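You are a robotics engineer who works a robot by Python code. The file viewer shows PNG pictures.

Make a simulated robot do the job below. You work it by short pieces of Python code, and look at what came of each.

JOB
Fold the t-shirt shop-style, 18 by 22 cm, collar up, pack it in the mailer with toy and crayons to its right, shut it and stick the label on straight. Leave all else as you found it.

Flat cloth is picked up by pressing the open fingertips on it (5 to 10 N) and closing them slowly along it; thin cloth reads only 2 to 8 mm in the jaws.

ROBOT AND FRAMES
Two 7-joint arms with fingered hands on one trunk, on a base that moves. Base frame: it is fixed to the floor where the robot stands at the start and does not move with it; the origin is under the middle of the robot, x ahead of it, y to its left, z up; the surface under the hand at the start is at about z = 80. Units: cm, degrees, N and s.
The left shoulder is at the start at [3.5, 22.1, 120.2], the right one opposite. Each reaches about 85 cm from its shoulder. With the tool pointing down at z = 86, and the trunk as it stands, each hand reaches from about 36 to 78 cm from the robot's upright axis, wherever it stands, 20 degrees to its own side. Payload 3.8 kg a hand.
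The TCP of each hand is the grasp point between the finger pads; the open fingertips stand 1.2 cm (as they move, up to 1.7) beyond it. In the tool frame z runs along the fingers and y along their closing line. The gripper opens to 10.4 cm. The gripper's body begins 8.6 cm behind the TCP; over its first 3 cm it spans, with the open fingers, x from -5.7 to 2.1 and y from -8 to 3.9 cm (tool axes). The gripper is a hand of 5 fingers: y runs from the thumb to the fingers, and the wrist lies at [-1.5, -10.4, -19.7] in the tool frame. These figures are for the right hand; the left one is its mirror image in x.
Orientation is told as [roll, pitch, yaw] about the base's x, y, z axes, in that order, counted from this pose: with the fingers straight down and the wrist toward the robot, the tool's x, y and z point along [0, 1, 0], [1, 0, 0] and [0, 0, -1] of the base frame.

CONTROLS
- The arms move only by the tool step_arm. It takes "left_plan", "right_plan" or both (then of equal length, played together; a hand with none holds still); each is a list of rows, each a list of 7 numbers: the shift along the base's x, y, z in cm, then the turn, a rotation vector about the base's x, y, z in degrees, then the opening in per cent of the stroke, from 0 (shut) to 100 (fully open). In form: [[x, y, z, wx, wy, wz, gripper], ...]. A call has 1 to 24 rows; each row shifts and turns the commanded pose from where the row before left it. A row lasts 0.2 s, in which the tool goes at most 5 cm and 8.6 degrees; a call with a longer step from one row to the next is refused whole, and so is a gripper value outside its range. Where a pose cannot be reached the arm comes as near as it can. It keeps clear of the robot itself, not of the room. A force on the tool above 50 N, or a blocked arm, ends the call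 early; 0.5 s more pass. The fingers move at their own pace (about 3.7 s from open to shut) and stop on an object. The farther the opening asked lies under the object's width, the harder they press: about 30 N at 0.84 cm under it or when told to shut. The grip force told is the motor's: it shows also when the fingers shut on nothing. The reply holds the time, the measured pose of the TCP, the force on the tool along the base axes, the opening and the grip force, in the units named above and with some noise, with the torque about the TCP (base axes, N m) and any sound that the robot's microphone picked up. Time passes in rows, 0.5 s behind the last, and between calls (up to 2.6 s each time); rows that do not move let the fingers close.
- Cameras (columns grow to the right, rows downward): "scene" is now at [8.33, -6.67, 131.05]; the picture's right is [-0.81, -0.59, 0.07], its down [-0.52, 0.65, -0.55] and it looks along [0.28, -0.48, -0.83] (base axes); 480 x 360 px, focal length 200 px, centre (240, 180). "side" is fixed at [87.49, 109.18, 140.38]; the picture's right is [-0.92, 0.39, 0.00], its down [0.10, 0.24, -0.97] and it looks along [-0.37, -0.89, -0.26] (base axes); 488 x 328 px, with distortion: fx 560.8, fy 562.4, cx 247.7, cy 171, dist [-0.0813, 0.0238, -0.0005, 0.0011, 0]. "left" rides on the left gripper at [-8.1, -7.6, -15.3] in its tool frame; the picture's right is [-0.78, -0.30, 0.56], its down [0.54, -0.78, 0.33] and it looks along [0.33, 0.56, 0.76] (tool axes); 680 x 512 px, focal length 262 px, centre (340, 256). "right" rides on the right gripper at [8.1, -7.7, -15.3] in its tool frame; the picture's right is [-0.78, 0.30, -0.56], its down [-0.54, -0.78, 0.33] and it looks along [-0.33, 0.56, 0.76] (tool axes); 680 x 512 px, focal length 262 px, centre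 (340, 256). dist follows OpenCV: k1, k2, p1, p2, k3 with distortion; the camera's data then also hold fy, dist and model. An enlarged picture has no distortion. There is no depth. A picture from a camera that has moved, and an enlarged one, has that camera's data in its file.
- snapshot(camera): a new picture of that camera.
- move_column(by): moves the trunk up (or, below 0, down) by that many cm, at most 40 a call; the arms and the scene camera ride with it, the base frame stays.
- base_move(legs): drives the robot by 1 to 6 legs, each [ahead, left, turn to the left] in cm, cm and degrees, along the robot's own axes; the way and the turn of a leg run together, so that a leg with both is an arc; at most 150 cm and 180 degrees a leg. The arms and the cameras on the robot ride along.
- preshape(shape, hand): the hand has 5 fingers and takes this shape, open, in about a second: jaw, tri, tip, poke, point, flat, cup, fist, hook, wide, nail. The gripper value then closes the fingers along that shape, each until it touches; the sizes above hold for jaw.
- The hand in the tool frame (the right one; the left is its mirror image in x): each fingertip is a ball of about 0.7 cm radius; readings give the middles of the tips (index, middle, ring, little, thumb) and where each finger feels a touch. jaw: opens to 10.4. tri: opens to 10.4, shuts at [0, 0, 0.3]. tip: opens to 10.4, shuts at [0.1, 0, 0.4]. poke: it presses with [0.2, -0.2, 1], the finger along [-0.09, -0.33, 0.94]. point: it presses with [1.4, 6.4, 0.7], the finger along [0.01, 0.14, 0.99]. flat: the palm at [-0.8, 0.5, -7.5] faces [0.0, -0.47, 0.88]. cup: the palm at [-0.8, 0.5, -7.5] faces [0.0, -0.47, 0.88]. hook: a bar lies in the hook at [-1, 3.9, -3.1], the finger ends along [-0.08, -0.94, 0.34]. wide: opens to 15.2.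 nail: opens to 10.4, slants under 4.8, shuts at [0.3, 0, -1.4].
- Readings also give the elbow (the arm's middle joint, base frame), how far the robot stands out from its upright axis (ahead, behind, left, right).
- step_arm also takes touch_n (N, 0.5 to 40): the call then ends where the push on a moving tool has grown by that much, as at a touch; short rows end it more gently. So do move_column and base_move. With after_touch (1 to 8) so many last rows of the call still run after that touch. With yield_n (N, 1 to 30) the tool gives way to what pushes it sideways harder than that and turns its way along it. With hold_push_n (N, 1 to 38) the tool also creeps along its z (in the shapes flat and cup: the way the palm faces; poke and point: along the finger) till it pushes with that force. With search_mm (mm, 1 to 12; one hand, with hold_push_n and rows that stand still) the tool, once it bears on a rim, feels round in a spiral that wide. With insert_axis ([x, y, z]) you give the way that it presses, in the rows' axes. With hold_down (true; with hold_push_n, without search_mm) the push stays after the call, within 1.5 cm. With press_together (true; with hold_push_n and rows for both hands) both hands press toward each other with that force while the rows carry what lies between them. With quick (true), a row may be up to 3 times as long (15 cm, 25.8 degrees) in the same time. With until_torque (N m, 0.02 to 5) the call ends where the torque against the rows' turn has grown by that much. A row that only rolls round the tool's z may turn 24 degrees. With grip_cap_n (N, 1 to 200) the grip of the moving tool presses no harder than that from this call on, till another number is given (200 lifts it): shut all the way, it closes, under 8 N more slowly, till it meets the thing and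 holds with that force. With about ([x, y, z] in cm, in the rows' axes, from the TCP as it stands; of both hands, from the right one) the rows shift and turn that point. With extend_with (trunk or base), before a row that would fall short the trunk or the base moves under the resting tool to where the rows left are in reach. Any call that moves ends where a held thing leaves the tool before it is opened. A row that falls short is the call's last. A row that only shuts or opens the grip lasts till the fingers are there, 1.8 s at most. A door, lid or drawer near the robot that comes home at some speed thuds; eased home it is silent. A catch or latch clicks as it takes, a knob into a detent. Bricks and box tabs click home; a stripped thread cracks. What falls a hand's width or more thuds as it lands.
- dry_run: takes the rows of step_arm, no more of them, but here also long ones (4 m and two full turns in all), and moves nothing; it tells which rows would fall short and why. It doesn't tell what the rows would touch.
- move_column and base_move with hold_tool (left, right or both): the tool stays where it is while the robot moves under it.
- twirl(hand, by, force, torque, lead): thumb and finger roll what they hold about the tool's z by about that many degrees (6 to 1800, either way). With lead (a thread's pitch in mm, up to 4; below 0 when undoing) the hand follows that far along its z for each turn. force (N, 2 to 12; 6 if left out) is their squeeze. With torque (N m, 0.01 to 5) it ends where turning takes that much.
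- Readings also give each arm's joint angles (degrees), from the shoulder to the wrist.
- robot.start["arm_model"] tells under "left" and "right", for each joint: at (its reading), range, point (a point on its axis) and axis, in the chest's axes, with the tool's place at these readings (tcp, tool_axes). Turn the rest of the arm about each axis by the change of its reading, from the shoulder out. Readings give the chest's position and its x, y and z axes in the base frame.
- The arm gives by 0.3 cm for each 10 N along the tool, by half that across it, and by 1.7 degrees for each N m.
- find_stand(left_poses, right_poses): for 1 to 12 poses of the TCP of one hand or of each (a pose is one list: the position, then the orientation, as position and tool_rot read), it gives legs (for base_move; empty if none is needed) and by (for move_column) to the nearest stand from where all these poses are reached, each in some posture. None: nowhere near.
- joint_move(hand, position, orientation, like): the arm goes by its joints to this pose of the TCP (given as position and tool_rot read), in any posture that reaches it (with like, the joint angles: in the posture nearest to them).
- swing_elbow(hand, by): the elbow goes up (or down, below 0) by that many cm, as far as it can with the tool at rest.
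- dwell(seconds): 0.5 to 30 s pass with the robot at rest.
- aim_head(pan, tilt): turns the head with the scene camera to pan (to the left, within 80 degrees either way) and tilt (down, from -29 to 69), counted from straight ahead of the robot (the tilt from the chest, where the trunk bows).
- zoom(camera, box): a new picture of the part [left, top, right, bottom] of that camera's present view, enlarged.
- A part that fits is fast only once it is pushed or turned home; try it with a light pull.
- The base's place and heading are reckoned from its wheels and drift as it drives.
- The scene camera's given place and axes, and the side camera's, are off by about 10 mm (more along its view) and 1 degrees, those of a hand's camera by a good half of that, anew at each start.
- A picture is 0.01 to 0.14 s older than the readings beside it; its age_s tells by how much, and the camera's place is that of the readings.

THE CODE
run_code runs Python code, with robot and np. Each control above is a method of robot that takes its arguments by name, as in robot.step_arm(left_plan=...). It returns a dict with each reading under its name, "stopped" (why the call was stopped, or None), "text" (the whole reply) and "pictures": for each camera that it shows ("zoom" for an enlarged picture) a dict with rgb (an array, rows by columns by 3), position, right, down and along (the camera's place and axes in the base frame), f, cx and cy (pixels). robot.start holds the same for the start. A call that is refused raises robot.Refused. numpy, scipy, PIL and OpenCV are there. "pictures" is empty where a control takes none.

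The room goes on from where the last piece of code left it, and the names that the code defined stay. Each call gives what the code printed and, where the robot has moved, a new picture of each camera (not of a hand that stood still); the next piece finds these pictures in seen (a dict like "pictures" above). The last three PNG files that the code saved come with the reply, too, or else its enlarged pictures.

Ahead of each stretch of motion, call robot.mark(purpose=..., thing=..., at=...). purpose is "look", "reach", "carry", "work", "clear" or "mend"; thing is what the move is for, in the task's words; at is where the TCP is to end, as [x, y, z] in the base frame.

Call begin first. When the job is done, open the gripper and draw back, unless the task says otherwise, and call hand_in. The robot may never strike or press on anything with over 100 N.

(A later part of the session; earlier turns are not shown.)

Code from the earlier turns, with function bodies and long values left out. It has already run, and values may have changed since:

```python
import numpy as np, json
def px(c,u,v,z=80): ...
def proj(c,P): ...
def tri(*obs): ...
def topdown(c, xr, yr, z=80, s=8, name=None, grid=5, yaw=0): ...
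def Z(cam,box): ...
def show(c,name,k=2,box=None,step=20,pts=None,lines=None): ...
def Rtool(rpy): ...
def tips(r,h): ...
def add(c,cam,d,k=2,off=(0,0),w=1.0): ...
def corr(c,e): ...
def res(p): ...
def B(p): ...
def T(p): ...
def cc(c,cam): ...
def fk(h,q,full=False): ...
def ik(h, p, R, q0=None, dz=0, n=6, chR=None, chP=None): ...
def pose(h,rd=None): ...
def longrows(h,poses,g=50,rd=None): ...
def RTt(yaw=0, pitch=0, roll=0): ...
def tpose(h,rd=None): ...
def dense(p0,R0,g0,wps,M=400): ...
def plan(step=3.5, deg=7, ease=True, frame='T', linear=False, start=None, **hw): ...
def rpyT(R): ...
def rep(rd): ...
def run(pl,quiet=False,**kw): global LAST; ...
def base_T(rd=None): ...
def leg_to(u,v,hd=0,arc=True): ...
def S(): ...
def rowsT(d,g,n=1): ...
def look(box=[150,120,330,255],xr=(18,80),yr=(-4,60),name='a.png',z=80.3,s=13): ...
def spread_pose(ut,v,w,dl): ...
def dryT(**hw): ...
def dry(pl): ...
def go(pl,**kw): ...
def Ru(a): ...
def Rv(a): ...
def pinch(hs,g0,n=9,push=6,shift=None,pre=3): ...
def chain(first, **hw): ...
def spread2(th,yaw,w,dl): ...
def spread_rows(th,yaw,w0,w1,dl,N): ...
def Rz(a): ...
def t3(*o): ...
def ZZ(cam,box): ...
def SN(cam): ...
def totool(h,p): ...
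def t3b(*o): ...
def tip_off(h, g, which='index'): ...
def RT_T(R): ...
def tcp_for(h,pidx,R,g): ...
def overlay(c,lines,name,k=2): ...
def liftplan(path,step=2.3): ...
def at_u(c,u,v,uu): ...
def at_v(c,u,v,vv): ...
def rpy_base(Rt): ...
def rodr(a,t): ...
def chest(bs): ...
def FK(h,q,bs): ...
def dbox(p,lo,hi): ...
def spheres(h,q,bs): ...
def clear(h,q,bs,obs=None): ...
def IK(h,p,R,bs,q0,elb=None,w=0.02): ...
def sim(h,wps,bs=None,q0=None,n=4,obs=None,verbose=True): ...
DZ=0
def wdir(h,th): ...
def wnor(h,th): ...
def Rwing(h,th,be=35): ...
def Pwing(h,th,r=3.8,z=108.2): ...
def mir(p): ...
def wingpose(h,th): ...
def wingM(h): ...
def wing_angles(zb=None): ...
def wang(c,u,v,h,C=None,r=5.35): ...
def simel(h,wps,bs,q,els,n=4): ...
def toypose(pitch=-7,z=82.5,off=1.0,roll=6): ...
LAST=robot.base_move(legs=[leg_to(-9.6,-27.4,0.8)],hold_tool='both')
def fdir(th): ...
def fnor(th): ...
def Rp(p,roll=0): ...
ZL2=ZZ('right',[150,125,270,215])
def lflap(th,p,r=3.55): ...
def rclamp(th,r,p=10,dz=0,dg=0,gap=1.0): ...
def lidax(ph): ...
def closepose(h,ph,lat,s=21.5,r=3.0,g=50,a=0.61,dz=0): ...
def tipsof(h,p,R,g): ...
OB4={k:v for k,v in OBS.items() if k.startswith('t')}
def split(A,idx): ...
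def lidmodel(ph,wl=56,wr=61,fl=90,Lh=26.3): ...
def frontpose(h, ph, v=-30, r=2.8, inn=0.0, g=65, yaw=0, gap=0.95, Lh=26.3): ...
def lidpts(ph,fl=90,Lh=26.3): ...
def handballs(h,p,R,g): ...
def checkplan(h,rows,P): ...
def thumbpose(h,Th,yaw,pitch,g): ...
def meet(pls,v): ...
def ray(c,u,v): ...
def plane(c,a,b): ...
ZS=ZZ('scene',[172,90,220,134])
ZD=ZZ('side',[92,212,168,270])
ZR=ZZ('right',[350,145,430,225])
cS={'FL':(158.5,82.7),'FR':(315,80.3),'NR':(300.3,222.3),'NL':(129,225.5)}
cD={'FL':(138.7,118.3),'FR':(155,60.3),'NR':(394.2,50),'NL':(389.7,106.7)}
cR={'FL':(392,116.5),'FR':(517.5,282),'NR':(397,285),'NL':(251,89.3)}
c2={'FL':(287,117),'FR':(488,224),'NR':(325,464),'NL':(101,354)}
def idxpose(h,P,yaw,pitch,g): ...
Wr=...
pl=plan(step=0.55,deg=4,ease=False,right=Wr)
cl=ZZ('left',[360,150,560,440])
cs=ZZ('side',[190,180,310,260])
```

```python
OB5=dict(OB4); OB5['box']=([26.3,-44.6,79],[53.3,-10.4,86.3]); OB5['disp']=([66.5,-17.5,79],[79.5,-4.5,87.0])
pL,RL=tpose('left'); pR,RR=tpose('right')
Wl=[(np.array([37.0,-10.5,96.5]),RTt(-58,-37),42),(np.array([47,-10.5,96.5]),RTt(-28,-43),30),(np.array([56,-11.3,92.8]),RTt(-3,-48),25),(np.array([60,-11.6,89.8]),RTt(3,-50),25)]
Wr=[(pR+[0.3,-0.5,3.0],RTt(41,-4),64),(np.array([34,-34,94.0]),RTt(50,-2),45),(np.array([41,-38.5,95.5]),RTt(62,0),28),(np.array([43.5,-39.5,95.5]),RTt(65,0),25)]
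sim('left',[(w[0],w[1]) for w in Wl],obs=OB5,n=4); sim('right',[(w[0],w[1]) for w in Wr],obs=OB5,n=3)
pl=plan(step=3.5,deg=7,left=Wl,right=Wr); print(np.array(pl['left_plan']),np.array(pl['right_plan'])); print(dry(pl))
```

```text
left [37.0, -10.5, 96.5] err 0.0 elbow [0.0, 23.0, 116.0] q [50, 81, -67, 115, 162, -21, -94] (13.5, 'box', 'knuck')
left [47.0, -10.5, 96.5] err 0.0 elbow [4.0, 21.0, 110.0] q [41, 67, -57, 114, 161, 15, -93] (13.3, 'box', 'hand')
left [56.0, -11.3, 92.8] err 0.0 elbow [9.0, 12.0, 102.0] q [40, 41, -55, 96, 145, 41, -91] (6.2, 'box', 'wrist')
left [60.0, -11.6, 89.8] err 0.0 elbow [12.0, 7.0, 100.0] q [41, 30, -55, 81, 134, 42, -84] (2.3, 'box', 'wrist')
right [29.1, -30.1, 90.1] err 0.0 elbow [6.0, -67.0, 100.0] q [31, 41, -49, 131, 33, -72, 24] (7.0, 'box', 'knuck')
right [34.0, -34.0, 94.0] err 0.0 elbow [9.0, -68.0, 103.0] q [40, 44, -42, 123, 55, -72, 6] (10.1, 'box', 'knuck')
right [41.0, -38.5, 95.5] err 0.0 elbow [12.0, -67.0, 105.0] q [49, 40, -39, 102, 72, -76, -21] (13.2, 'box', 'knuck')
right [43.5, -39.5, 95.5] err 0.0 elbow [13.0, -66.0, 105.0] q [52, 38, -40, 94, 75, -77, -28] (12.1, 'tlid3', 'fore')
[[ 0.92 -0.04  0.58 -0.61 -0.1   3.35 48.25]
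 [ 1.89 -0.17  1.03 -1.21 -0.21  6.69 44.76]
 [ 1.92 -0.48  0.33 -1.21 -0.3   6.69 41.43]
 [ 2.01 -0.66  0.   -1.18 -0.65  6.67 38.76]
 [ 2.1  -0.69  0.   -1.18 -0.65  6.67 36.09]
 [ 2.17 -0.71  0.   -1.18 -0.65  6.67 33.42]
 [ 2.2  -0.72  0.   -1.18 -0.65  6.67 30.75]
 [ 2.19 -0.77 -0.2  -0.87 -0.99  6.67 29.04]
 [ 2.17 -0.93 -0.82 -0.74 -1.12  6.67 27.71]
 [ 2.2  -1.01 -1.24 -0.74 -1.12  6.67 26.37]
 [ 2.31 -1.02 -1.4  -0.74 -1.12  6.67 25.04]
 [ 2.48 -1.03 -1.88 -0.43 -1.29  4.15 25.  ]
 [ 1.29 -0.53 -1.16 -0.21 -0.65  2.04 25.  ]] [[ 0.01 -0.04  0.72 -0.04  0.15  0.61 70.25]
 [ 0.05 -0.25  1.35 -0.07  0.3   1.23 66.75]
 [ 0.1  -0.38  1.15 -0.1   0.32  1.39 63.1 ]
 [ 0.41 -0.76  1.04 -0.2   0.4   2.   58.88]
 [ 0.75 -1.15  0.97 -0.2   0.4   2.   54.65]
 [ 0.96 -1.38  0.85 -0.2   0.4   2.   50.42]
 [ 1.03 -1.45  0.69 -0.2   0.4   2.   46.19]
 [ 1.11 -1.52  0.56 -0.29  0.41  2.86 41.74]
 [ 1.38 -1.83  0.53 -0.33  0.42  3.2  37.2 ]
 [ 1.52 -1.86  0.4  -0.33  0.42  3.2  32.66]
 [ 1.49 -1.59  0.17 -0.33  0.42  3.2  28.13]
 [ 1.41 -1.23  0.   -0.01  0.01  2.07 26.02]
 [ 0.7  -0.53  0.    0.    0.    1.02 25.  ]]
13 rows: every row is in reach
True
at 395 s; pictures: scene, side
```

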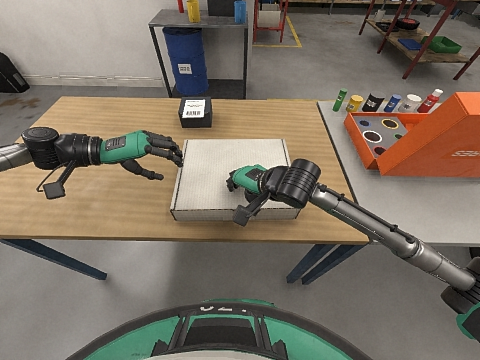

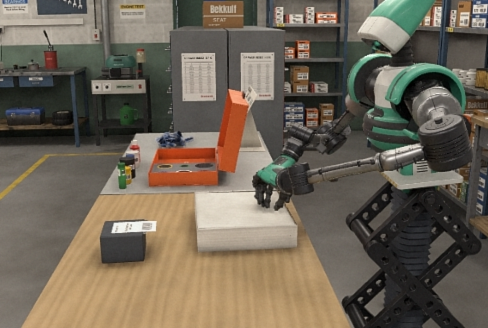

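```python
q0=sim('left',[(w[0],w[1]) for w in Wl],obs=OB5,n=4,verbose=False); bs=(*base_T(),DZ)
def cl_all(h,q,ob):
    S_,N=spheres(h,q,bs); d=dbox(S_[:,:3],*ob)-S_[:,3]; o={}
    for n,x in zip(N,d): o[n]=round(min(o.get(n,99),float(x)),1)
    return {k:v for k,v in o.items() if v<4}
for yaw in(3,-7,-15):
    for pitch in(-45,-50,-54):
        q,e=IK('left',np.array([65.0,-10.6,87.2]),RTt(yaw,pitch),bs,q0)
        q2=q
        for P in([62,-11,97],[50,-20,97],[38,-26.6,95],[35.5,-26.6,87.9]): q2,e2=IK('left',np.array(P,float),RTt(yaw-2,pitch),bs,q2)
        print(yaw,pitch,round(e,1),cl_all('left',q,OB5['box']),'| lay',round(e2,1),cl_all('left',q2,OB5['box']),np.round(q2).astype(int),np.round(FK('left',q2,bs)[2][3]))
```

```text
3 -45 0.0 {'wrist': 1.6, 'w2': 2.3, 'hand': 2.7} | lay 0.0 {'hand': 3.4} [ 30  29 -78 115 129  80 -93] [ 6.  6. 96.]
3 -50 0.0 {'fore': 3.4, 'wrist': -0.1, 'w2': 0.9, 'hand': 1.7, 'cam': 2.5} | lay 0.0 {'hand': 2.6} [ 28  29 -78 113 121  79 -90] [ 6.  6. 96.]
3 -54 0.0 {'fore': 2.0, 'wrist': -1.4, 'w2': -0.2, 'hand': 0.9, 'cam': 1.3} | lay 0.0 {'hand': 1.9} [ 28  28 -80 110 116  80 -86] [ 6.  6. 96.]
-7 -45 0.0 {'wrist': 3.1, 'w2': 3.0, 'hand': 3.2} | lay 0.0 {'hand': 3.3} [ 39  37 -86 119 134  73 -87] [  9.  10. 100.]
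-7 -50 0.0 {'wrist': 2.4, 'w2': 1.8, 'hand': 2.3, 'cam': 2.5} | lay 0.0 {'hand': 2.5} [ 36  37 -85 116 125  72 -84] [ 8. 10. 99.]
-7 -54 0.0 {'wrist': 2.1, 'w2': 0.9, 'hand': 1.6, 'cam': 1.3} | lay 0.0 {'hand': 1.8} [ 37  36 -88 114 120  74 -80] [ 8. 10. 99.]
-15 -45 0.0 {'hand': 3.9} | lay 0.0 {'hand': 3.3} [ 38  42 -84 120 133  61 -86] [  8.  12. 101.]
-15 -50 0.0 {'w2': 3.2, 'hand': 3.1, 'cam': 2.5} | lay 0.0 {'hand': 2.4} [  54   41 -102  118  129   71  -74] [ 12.  12. 104.]
-15 -54 0.0 {'wrist': 3.1, 'w2': 2.5, 'hand': 2.5, 'cam': 1.3} | lay 0.0 {'w2': 3.5, 'hand': 1.7} [  50   41 -101  116  123   71  -71] [ 11.  12. 103.]
at 395 s; pictures: none, as the robot has not moved
```

```python
Wl=[(np.array([37.0,-10.3,96.5]),RTt(-60,-37),42),(np.array([47,-9.6,96.3]),RTt(-33,-43),30),(np.array([56,-9.6,92.6]),RTt(-13,-48),25),(np.array([60.3,-10.0,89.4]),RTt(-9,-50),25)]
sim('left',[(w[0],w[1]) for w in Wl],obs=OB5,n=4)
pl=plan(step=3.5,deg=7,left=Wl,right=Wr)
robot.mark(purpose='reach',thing='label',at=B(Wl[-1][0]).tolist())
go(pl)
cl=ZZ('left',[250,150,480,400]); show(cl,'a.png',2,step=50)
cs=ZZ('side',[120,180,240,270]); show(cs,'b.png',2,step=50)
c=ZZ('scene',[150,90,320,235]); show(c,'c.png',2,step=50)
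print([T(t) for t in tips(LAST,'left')])
```

```text
left [37.0, -10.3, 96.5] err 0.0 elbow [1.0, 23.0, 116.0] q [52, 80, -68, 114, 162, -25, -94] (13.5, 'box', 'knuck')
left [47.0, -9.6, 96.3] err 0.0 elbow [3.0, 21.0, 110.0] q [39, 68, -54, 110, 161, 5, -94] (13.8, 'box', 'hand')
left [56.0, -9.6, 92.6] err 0.0 elbow [7.0, 14.0, 102.0] q [35, 44, -47, 94, 146, 22, -94] (8.1, 'box', 'wrist')
left [60.3, -10.0, 89.4] err 0.0 elbow [9.0, 8.0, 98.0] q [34, 30, -40, 79, 129, 18, -87] (4.0, 'box', 'wrist')
12 rows: every row is in reach
  left T [ 60.37 -10.    89.36] rpy [ -0.3 -49.8  -8.8] F [-0.44  0.07 -0.3 ] w 2.66 gf 0.2
  right T [ 43.32 -39.49  95.61] rpy [ 0.1  0.4 64.8] F [ 0.13  0.25 -0.6 ] w 2.65 gf 0.0
  t 399.1 stopped None ["left joints allow a turn about the tool's z of: [280.0, -270.0]", "right joints allow a turn about the tool's z of: [190.0, -140.0]"]
[array([ 61.81, -10.8 ,  90.61]), array([62.  , -9.13, 90.71]), array([62.14, -7.53, 90.95]), array([61.56, -5.87, 91.75]), array([59.32, -9.83, 87.58])]
at 399 s; pictures: scene, right, left, side, a.png, b.png, c.png
```

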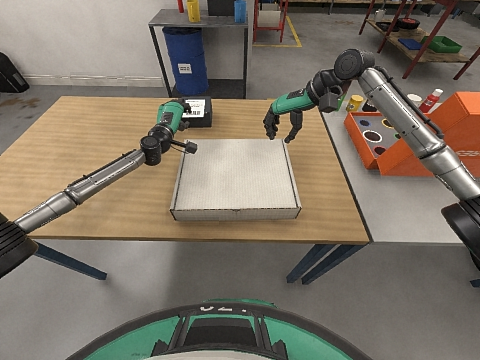

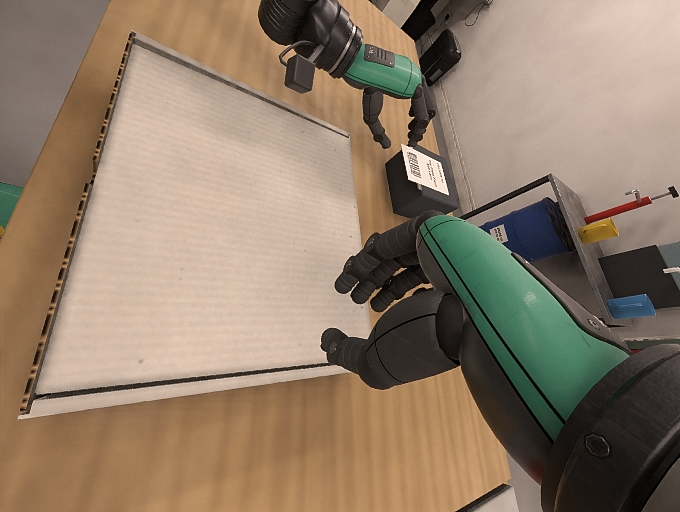

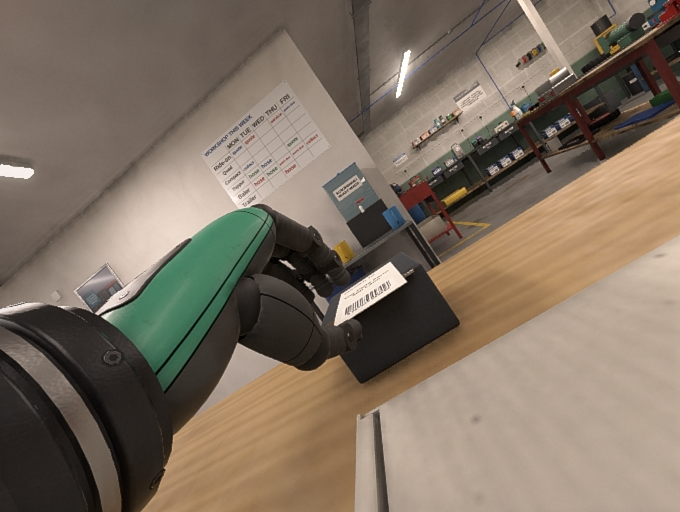

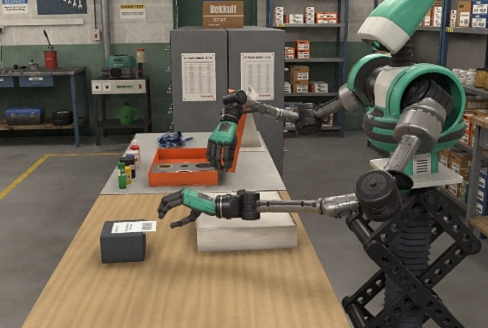

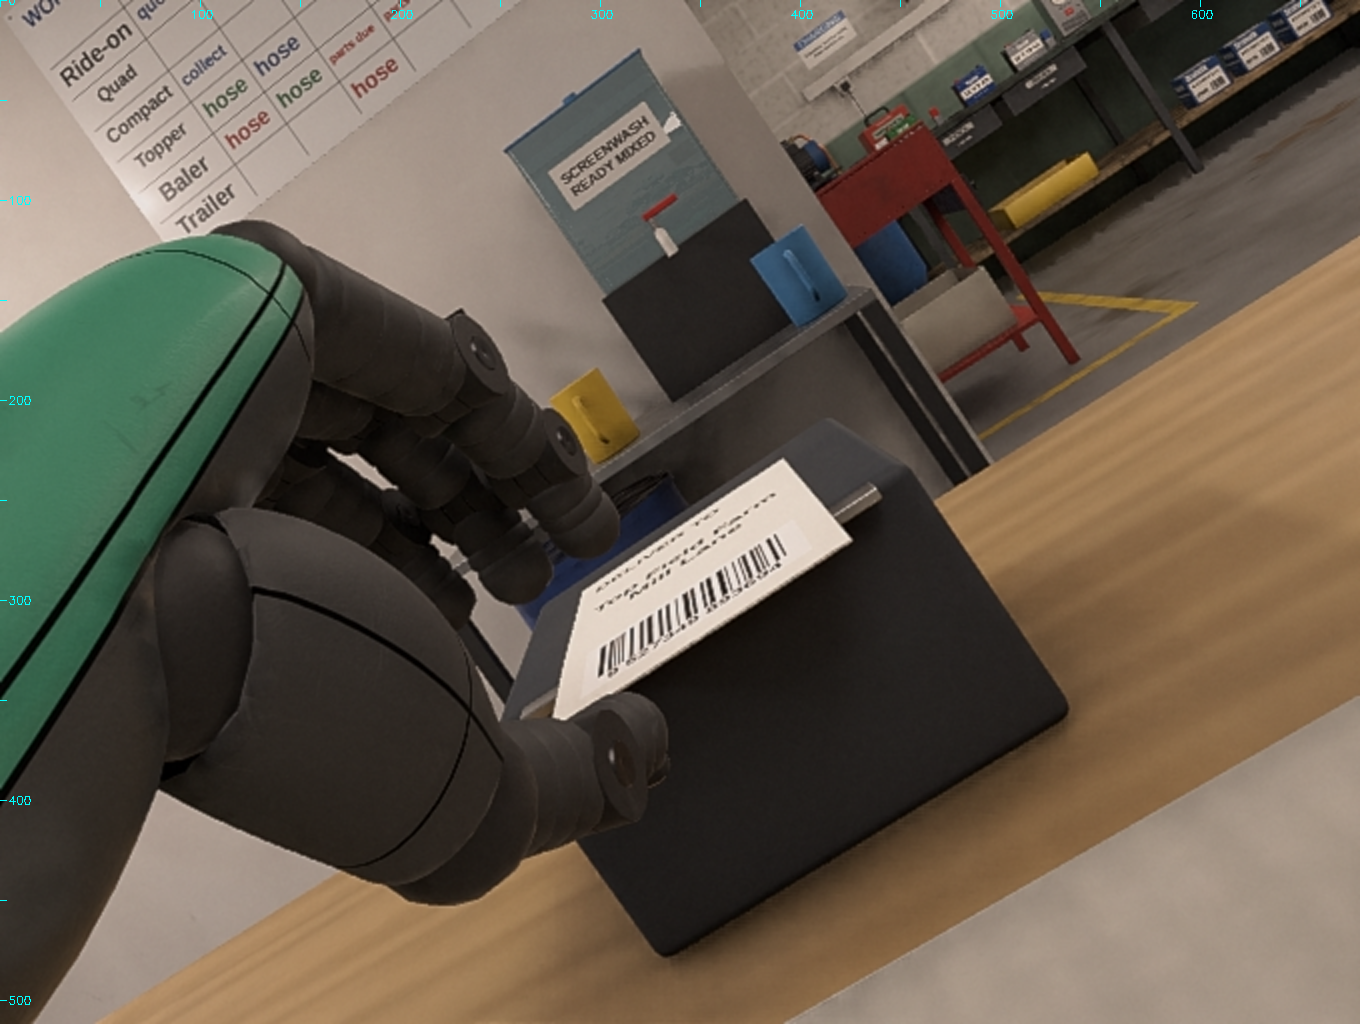

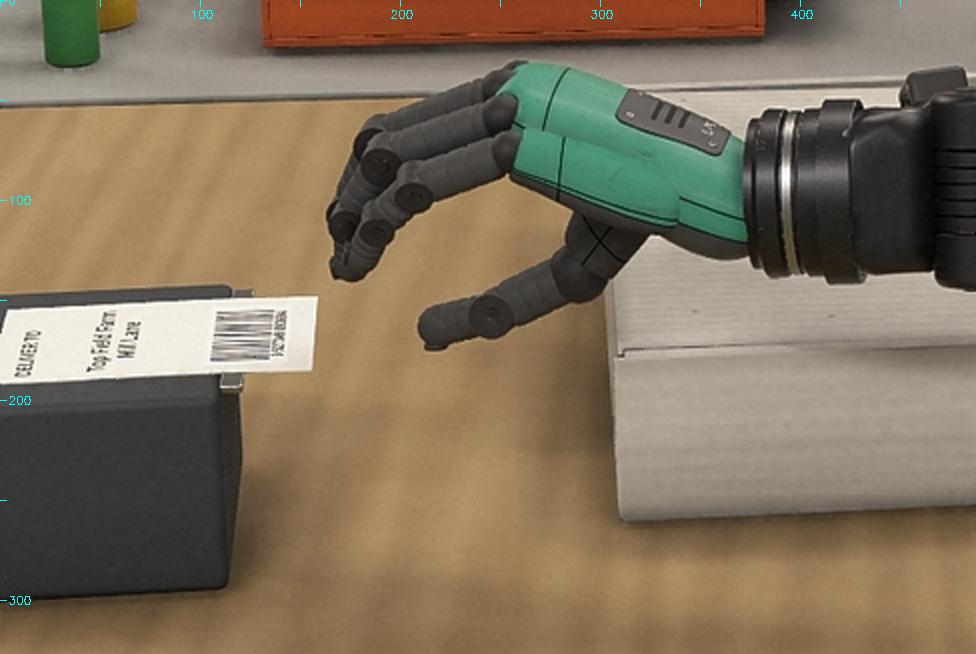

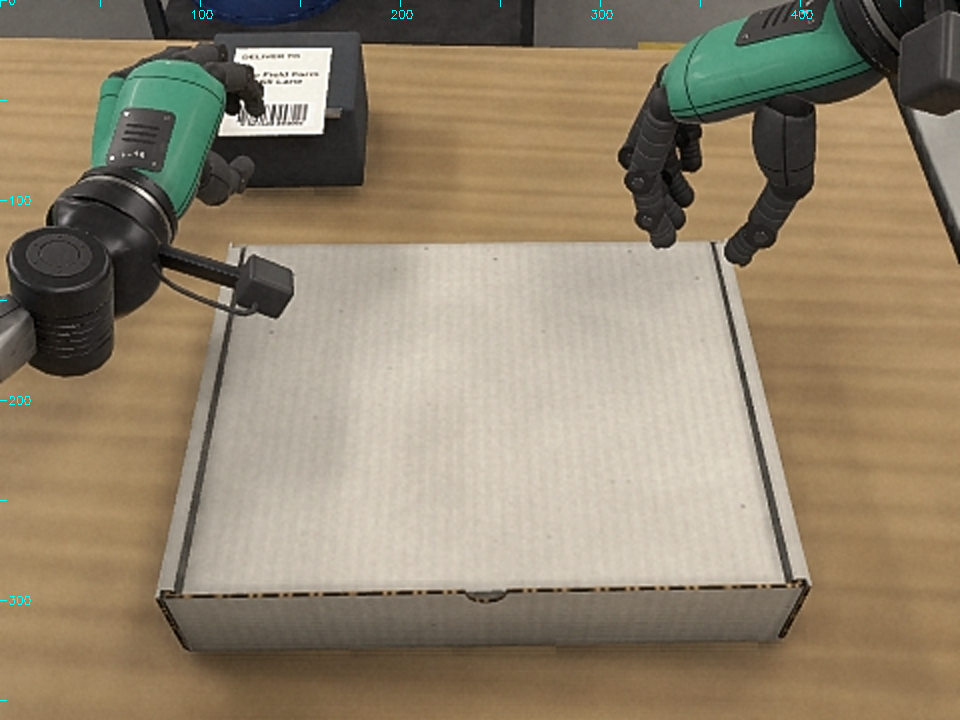

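```python
cL={'NR':(425.5,270),'FR':(392,229.7),'FL':(291,295)}
for k in cL: print(k,'L+S',t3((cl,*cL[k]),(ZS,*cS[k])),'L+D',t3((cl,*cL[k]),(ZD,*cD[k])),'L+L2',t3((cl,*cL[k]),(ZL2,*c2[k])))
# fingertips seen by the fixed cameras against the told ones
print('thumb told',T(tips(LAST,'left')[4]),'side at v',at_v(cs,216.5,163,-9.83),' index told',T(tips(LAST,'left')[0]))
print('label NL by side',at_v(cs,156.3,185.5,-7.6),'NR',at_v(cs,158.7,148.3,-15.2))
print('thumb by scene+side',t3((cs,216.5,163),(c,120.5,84)))
cr=ZZ('right',[350,90,460,210]); show(cr,'a.png',2,step=50,pts=list(tips(LAST,'left')))
show(cs,'b.png',2,step=50,pts=list(tips(LAST,'left')))
```

```text
NR L+S (array([ 64.04, -14.95,  87.  ]), array([0.23, 0.23])) L+D (array([ 63.8 , -14.72,  87.09]), array([0.09, 0.09])) L+L2 (array([ 64.72, -15.15,  86.75]), array([0.46, 0.46]))
FR L+S (array([ 75.53, -14.32,  86.98]), array([0.21, 0.21])) L+D (array([ 75.13, -14.13,  87.08]), array([0.05, 0.05])) L+L2 (array([ 76.21, -14.53,  86.77]), array([0.46, 0.46]))
FL L+S (array([74.35, -6.96, 87.35]), array([0.16, 0.16])) L+D (array([74.72, -6.63, 87.14]), array([0.15, 0.15])) L+L2 (array([75.56, -6.95, 86.98]), array([0.5, 0.5]))
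thumb told [59.32 -9.83 87.58] side at v [59.2  -9.83 87.55]  index told [ 61.81 -10.8   90.61]
label NL by side [63.37 -7.6  86.81] NR [ 63.84 -15.2   86.83]
thumb by scene+side (array([ 59.2 , -10.07,  87.44]), array([0.02, 0.02]))
at 399 s; pictures: a.png, b.png
```

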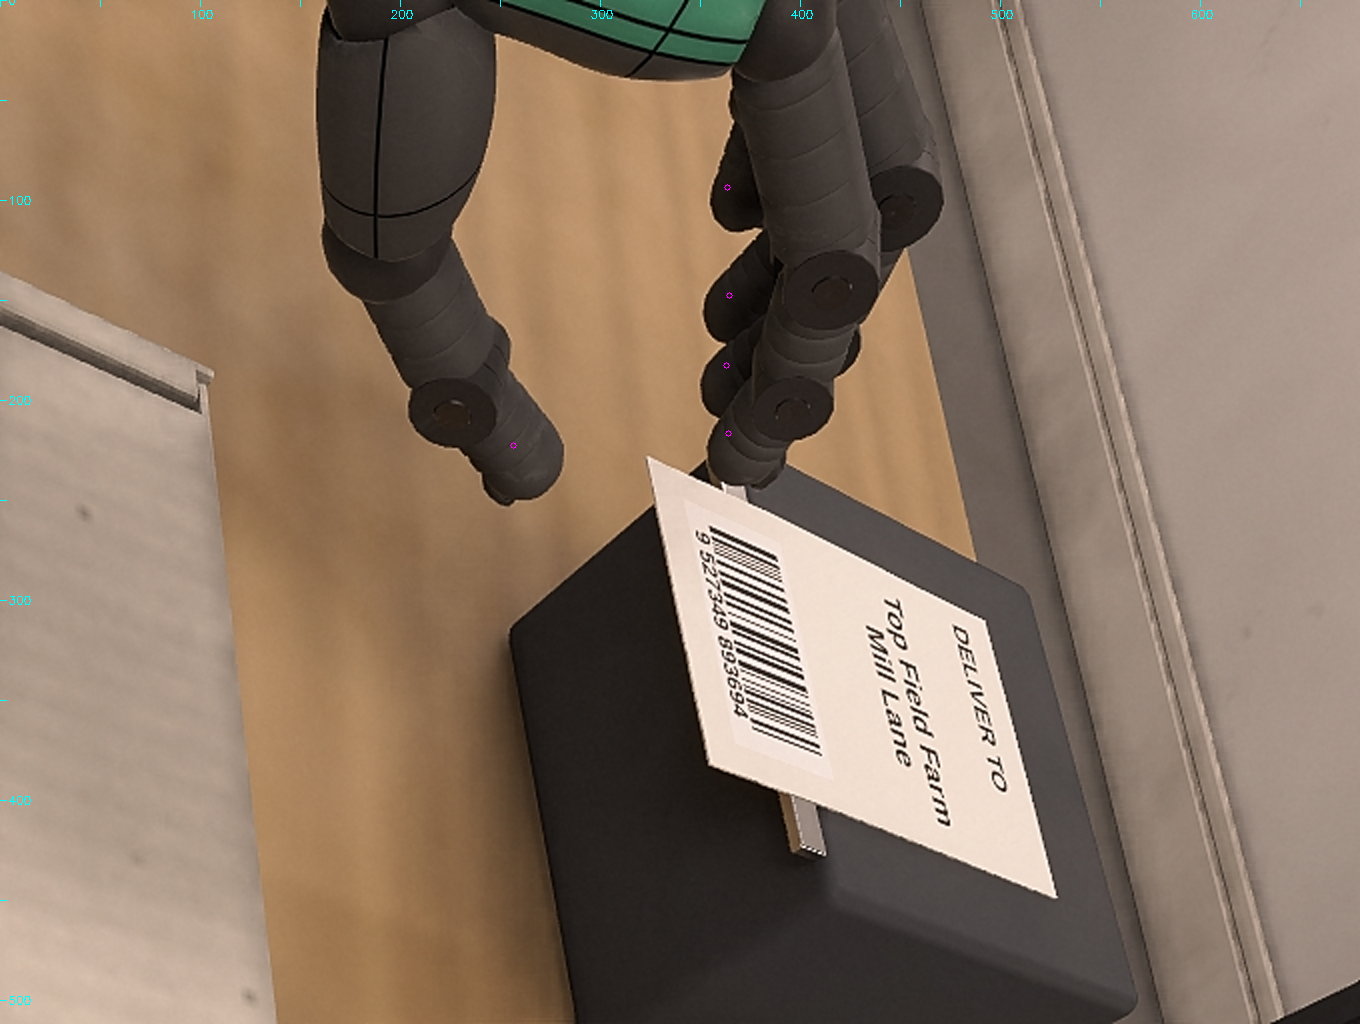

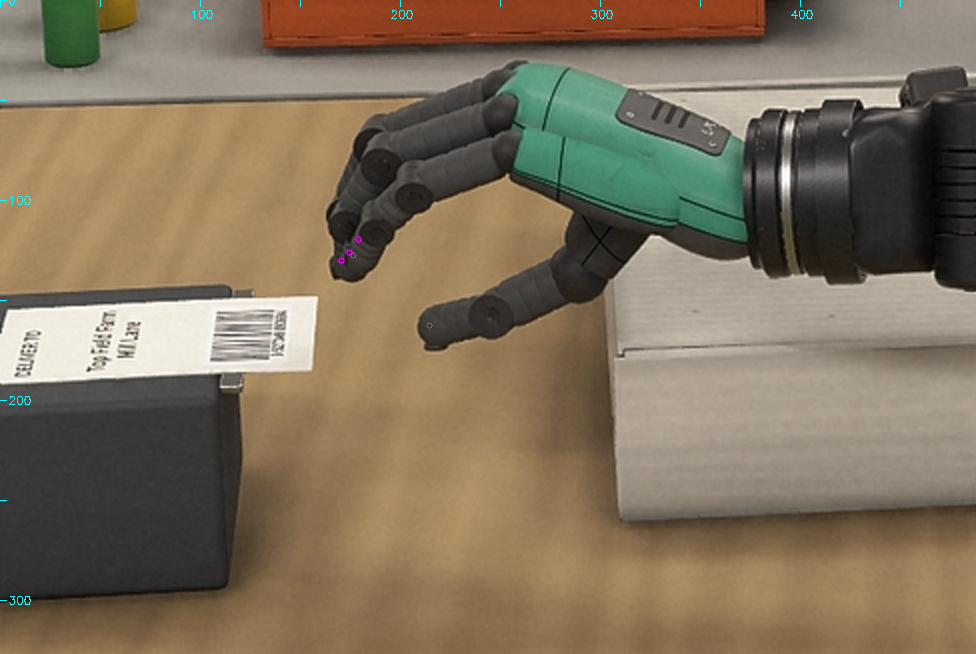

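```python
RG=RTt(-9,-50)
Wl=[(np.array([62.3,-10.2,87.8]),RG,23),(np.array([64.9,-10.4,87.42]),RG,20)]
pl=plan(step=1.3,deg=5,left=Wl); rows=pl['left_plan']+[[0,0,0,0,0,0,0]]+[[0,0,0,0,0,0,0]]*2
print(np.array(rows))
robot.mark(purpose='reach',thing='label',at=B(Wl[-1][0]).tolist())
go({'left_plan':rows},grip_cap_n=9)
print([T(t) for t in tips(LAST,'left')])
cl=ZZ('left',[270,190,470,390]); show(cl,'a.png',2,step=50)
cs=ZZ('side',[100,195,190,255]); show(cs,'b.png',2,step=50)
cr=ZZ('right',[370,100,460,210]); show(cr,'c.png',1,step=50)
```

```text
[[ 0.41 -0.19 -0.53  0.02 -0.07  0.01 24.48]
 [ 0.92 -0.41 -0.83  0.04 -0.14  0.01 23.45]
 [ 1.04 -0.45 -0.36  0.02 -0.06  0.01 22.19]
 [ 1.18 -0.49 -0.19  0.    0.    0.   20.73]
 [ 0.64 -0.26 -0.03  0.    0.    0.   20.  ]
 [ 0.    0.    0.    0.    0.    0.    0.  ]
 [ 0.    0.    0.    0.    0.    0.    0.  ]
 [ 0.    0.    0.    0.    0.    0.    0.  ]]
8 rows: every row is in reach
  left T [ 64.88 -10.43  87.83] rpy [  0.6 -50.6  -9.4] F [0.25 0.19 4.9 ] w 0.0 gf 9.7
  right T [ 43.28 -39.5   95.61] rpy [ 0.1  0.4 64.8] F [-0.03  0.1  -0.5 ] w 2.65 gf 0.1
  t 402.1 stopped None ['left_touch: [[-0.65, 0.36, 0.7], [0.89, 0.32, 0.63], [2.71, -0.11, 0.31], -, [-0.08, -0.37, -0.65]]', "left joints allow a turn about the tool's z of: [100.0, -150.0]"]
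[array([ 65.55, -11.16,  88.07]), array([65.78, -9.43, 88.1 ]), array([65.63, -7.86, 88.06]), array([64.78, -6.22, 88.88]), array([ 64.75, -10.38,  87.18])]
at 402 s; pictures: scene, left, side, a.png, b.png, c.png
```

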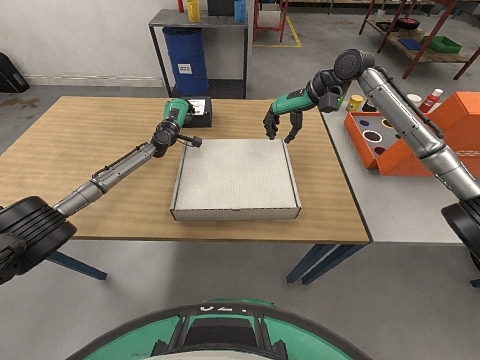

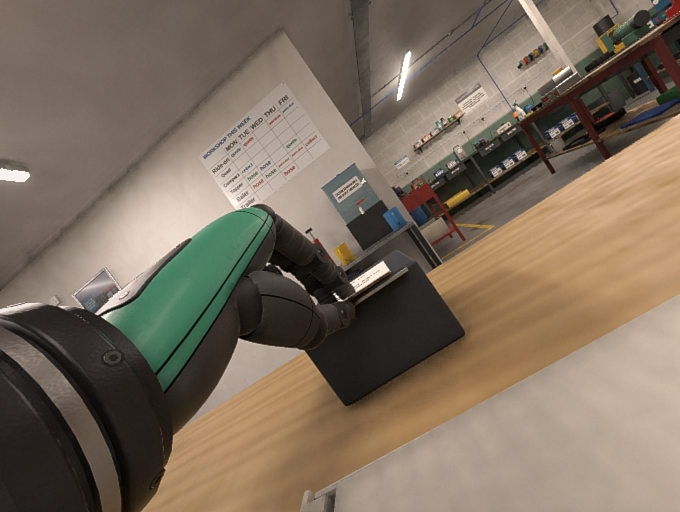

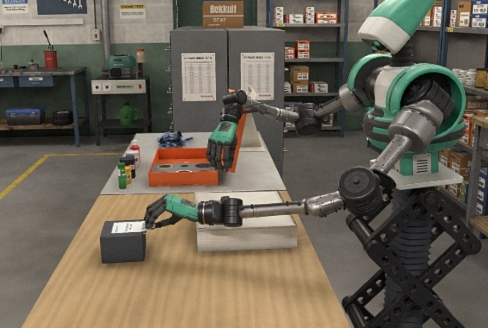

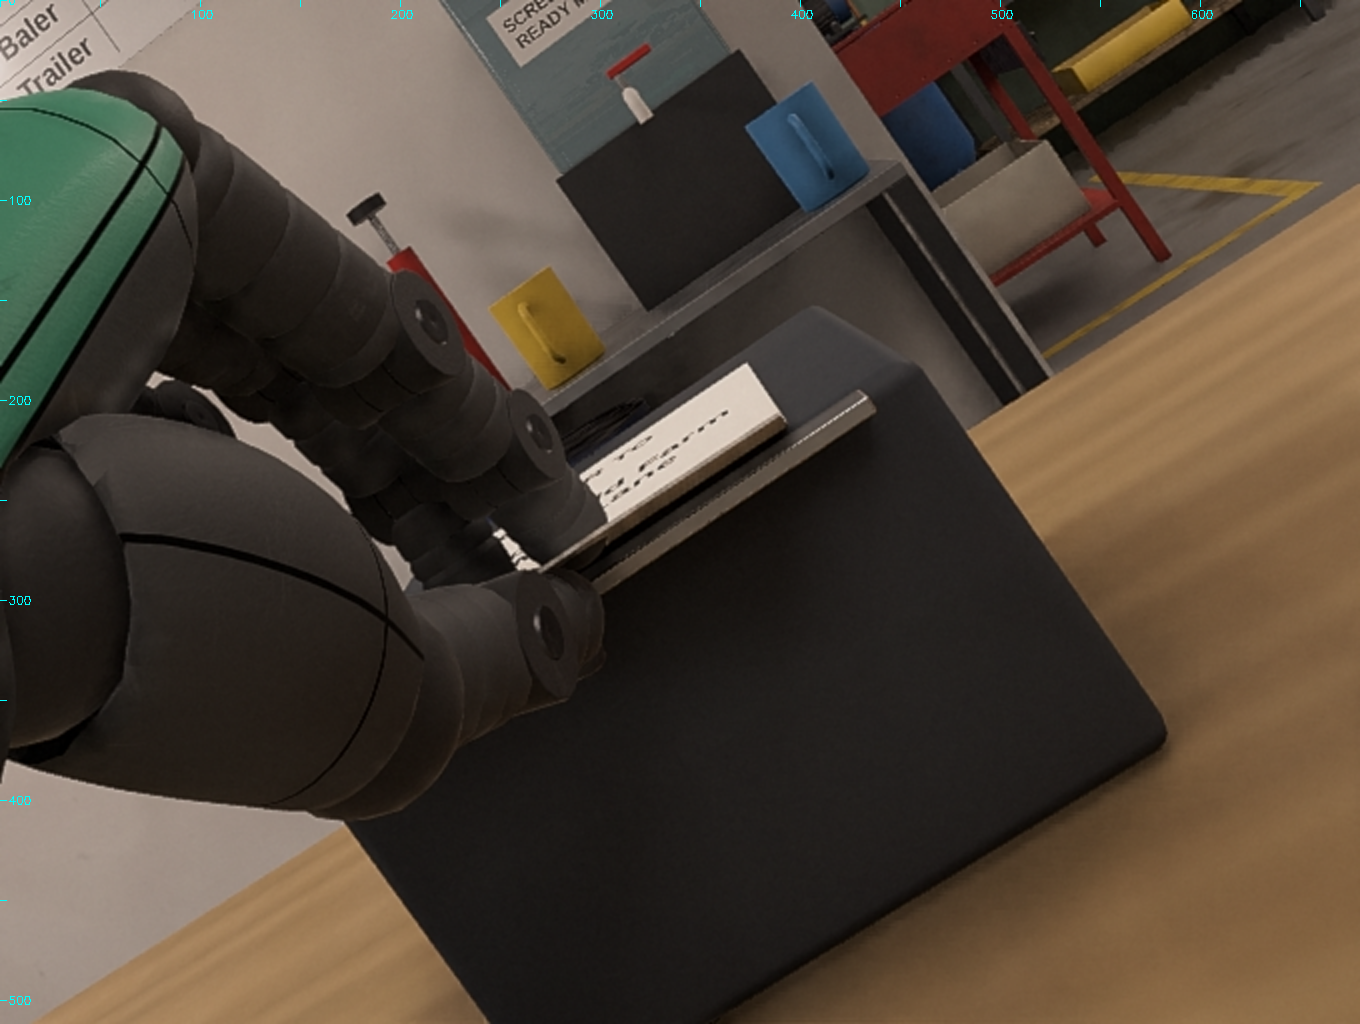

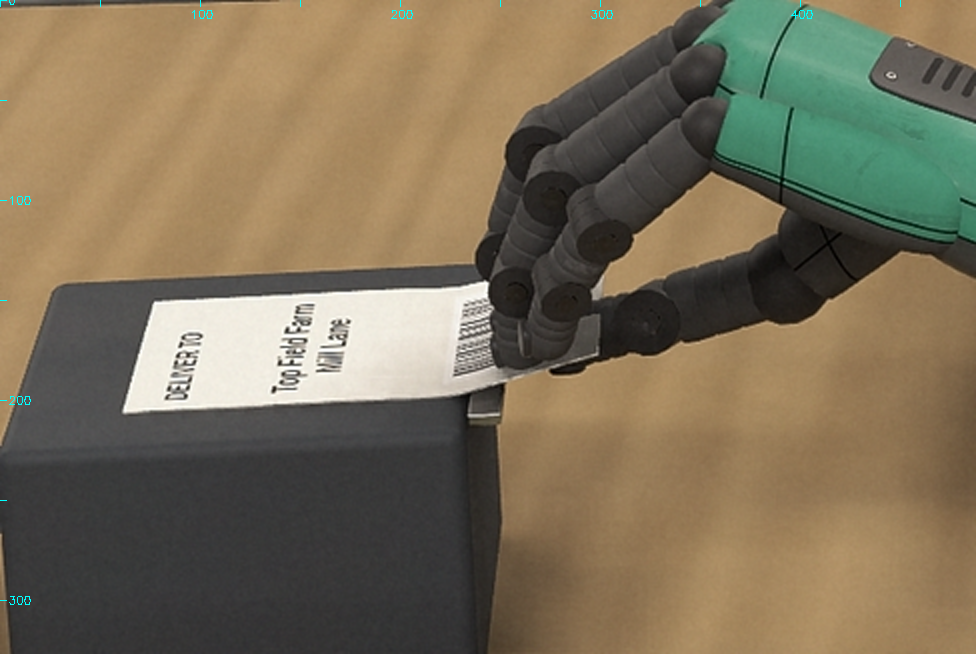

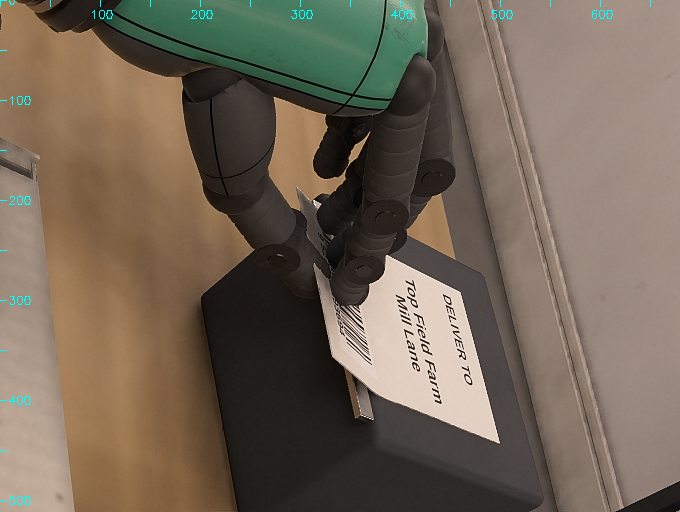

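```python
p,R=tpose('left')
Wl=[(p+[0.5,0,2.2],RG,0),(p+[1.9,0.1,6.2],RG,0),(p+[1.0,0,9.5],RG,0)]
pl=plan(step=1.0,deg=5,left=Wl)
robot.mark(purpose='work',thing='label: peel it off the dispenser',at=B(Wl[-1][0]).tolist())
go(pl,touch_n=12)
cl=ZZ('left',[270,190,520,420]); show(cl,'a.png',1,step=50)
cs=ZZ('side',[90,165,200,265]); show(cs,'b.png',2,step=50)
cr=ZZ('right',[370,70,500,230]); show(cr,'c.png',1,step=50)
```

```text
11 rows: every row is in reach
  left T [ 65.88 -10.39  96.89] rpy [ -0.7 -49.3  -8.4] F [-0.25  0.13 -0.6 ] w 0.0 gf 9.1
  right T [ 43.33 -39.48  95.59] rpy [ 0.1  0.4 64.8] F [-0.03  0.1  -0.5 ] w 2.65 gf 0.0
  t 406.6 stopped None ['left_touch: [[-0.7, 0.02, 0.24], [0.79, 0.06, 0.29], -, -, [-0.05, 0.04, 0.31]]', "left joints allow a turn about the tool's z of: [110.0, -150.0]"]
at 407 s; pictures: scene, left, side, a.png, b.png, c.png
```

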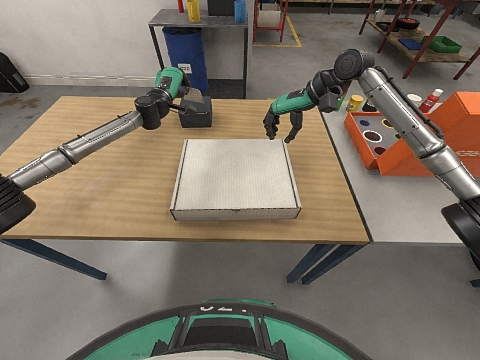

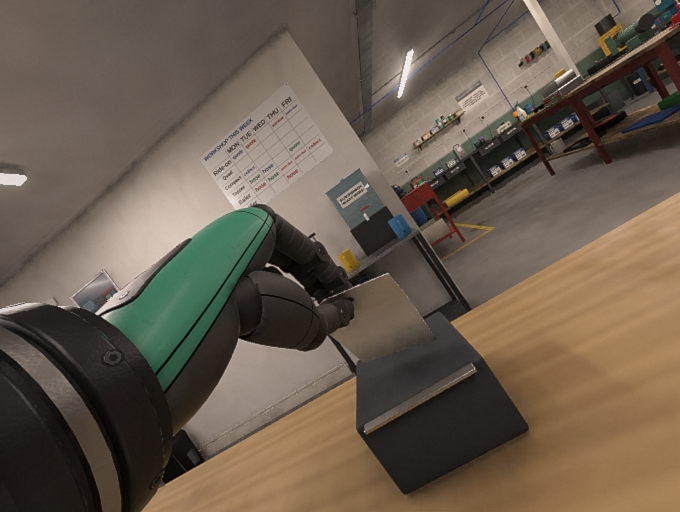

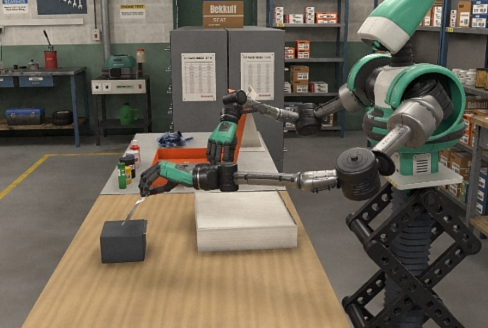

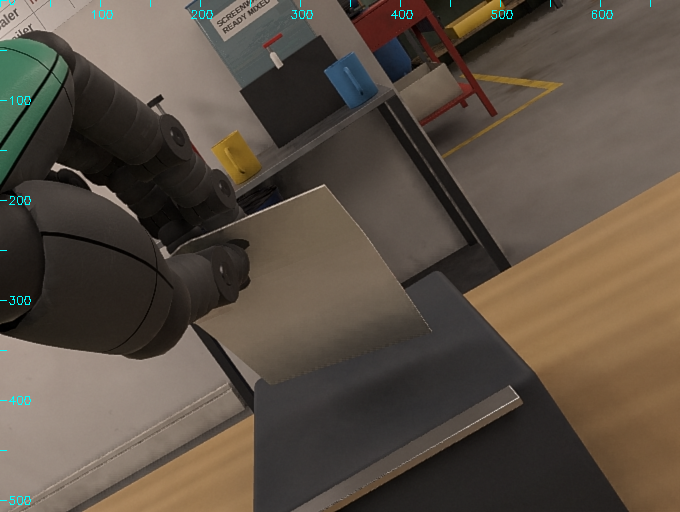

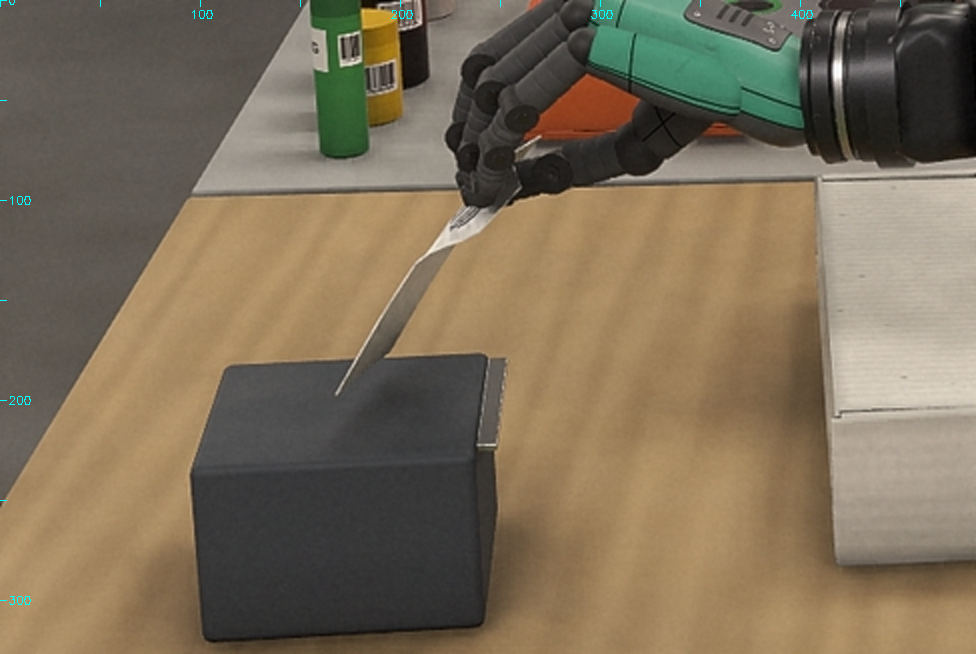

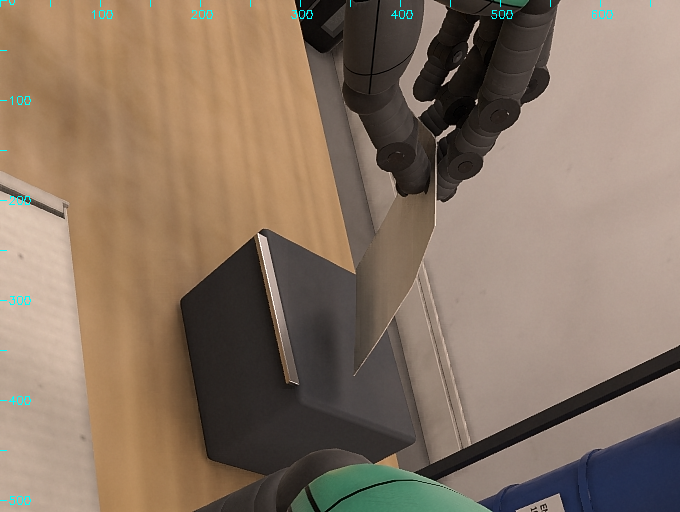

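```python
cl=ZZ('left',[310,255,450,375]); show(cl,'a.png',2,step=50)
cr=ZZ('right',[420,90,480,190]); show(cr,'b.png',2,step=50)
cb=ZZ('scene',[160,125,312,230]); show(cb,'c.png',2,step=50)
cs=ZZ('side',[112,184,156,228]); show(cs,'d.png',2,step=50)
```

```text
at 407 s; pictures: b.png, c.png, d.png
```

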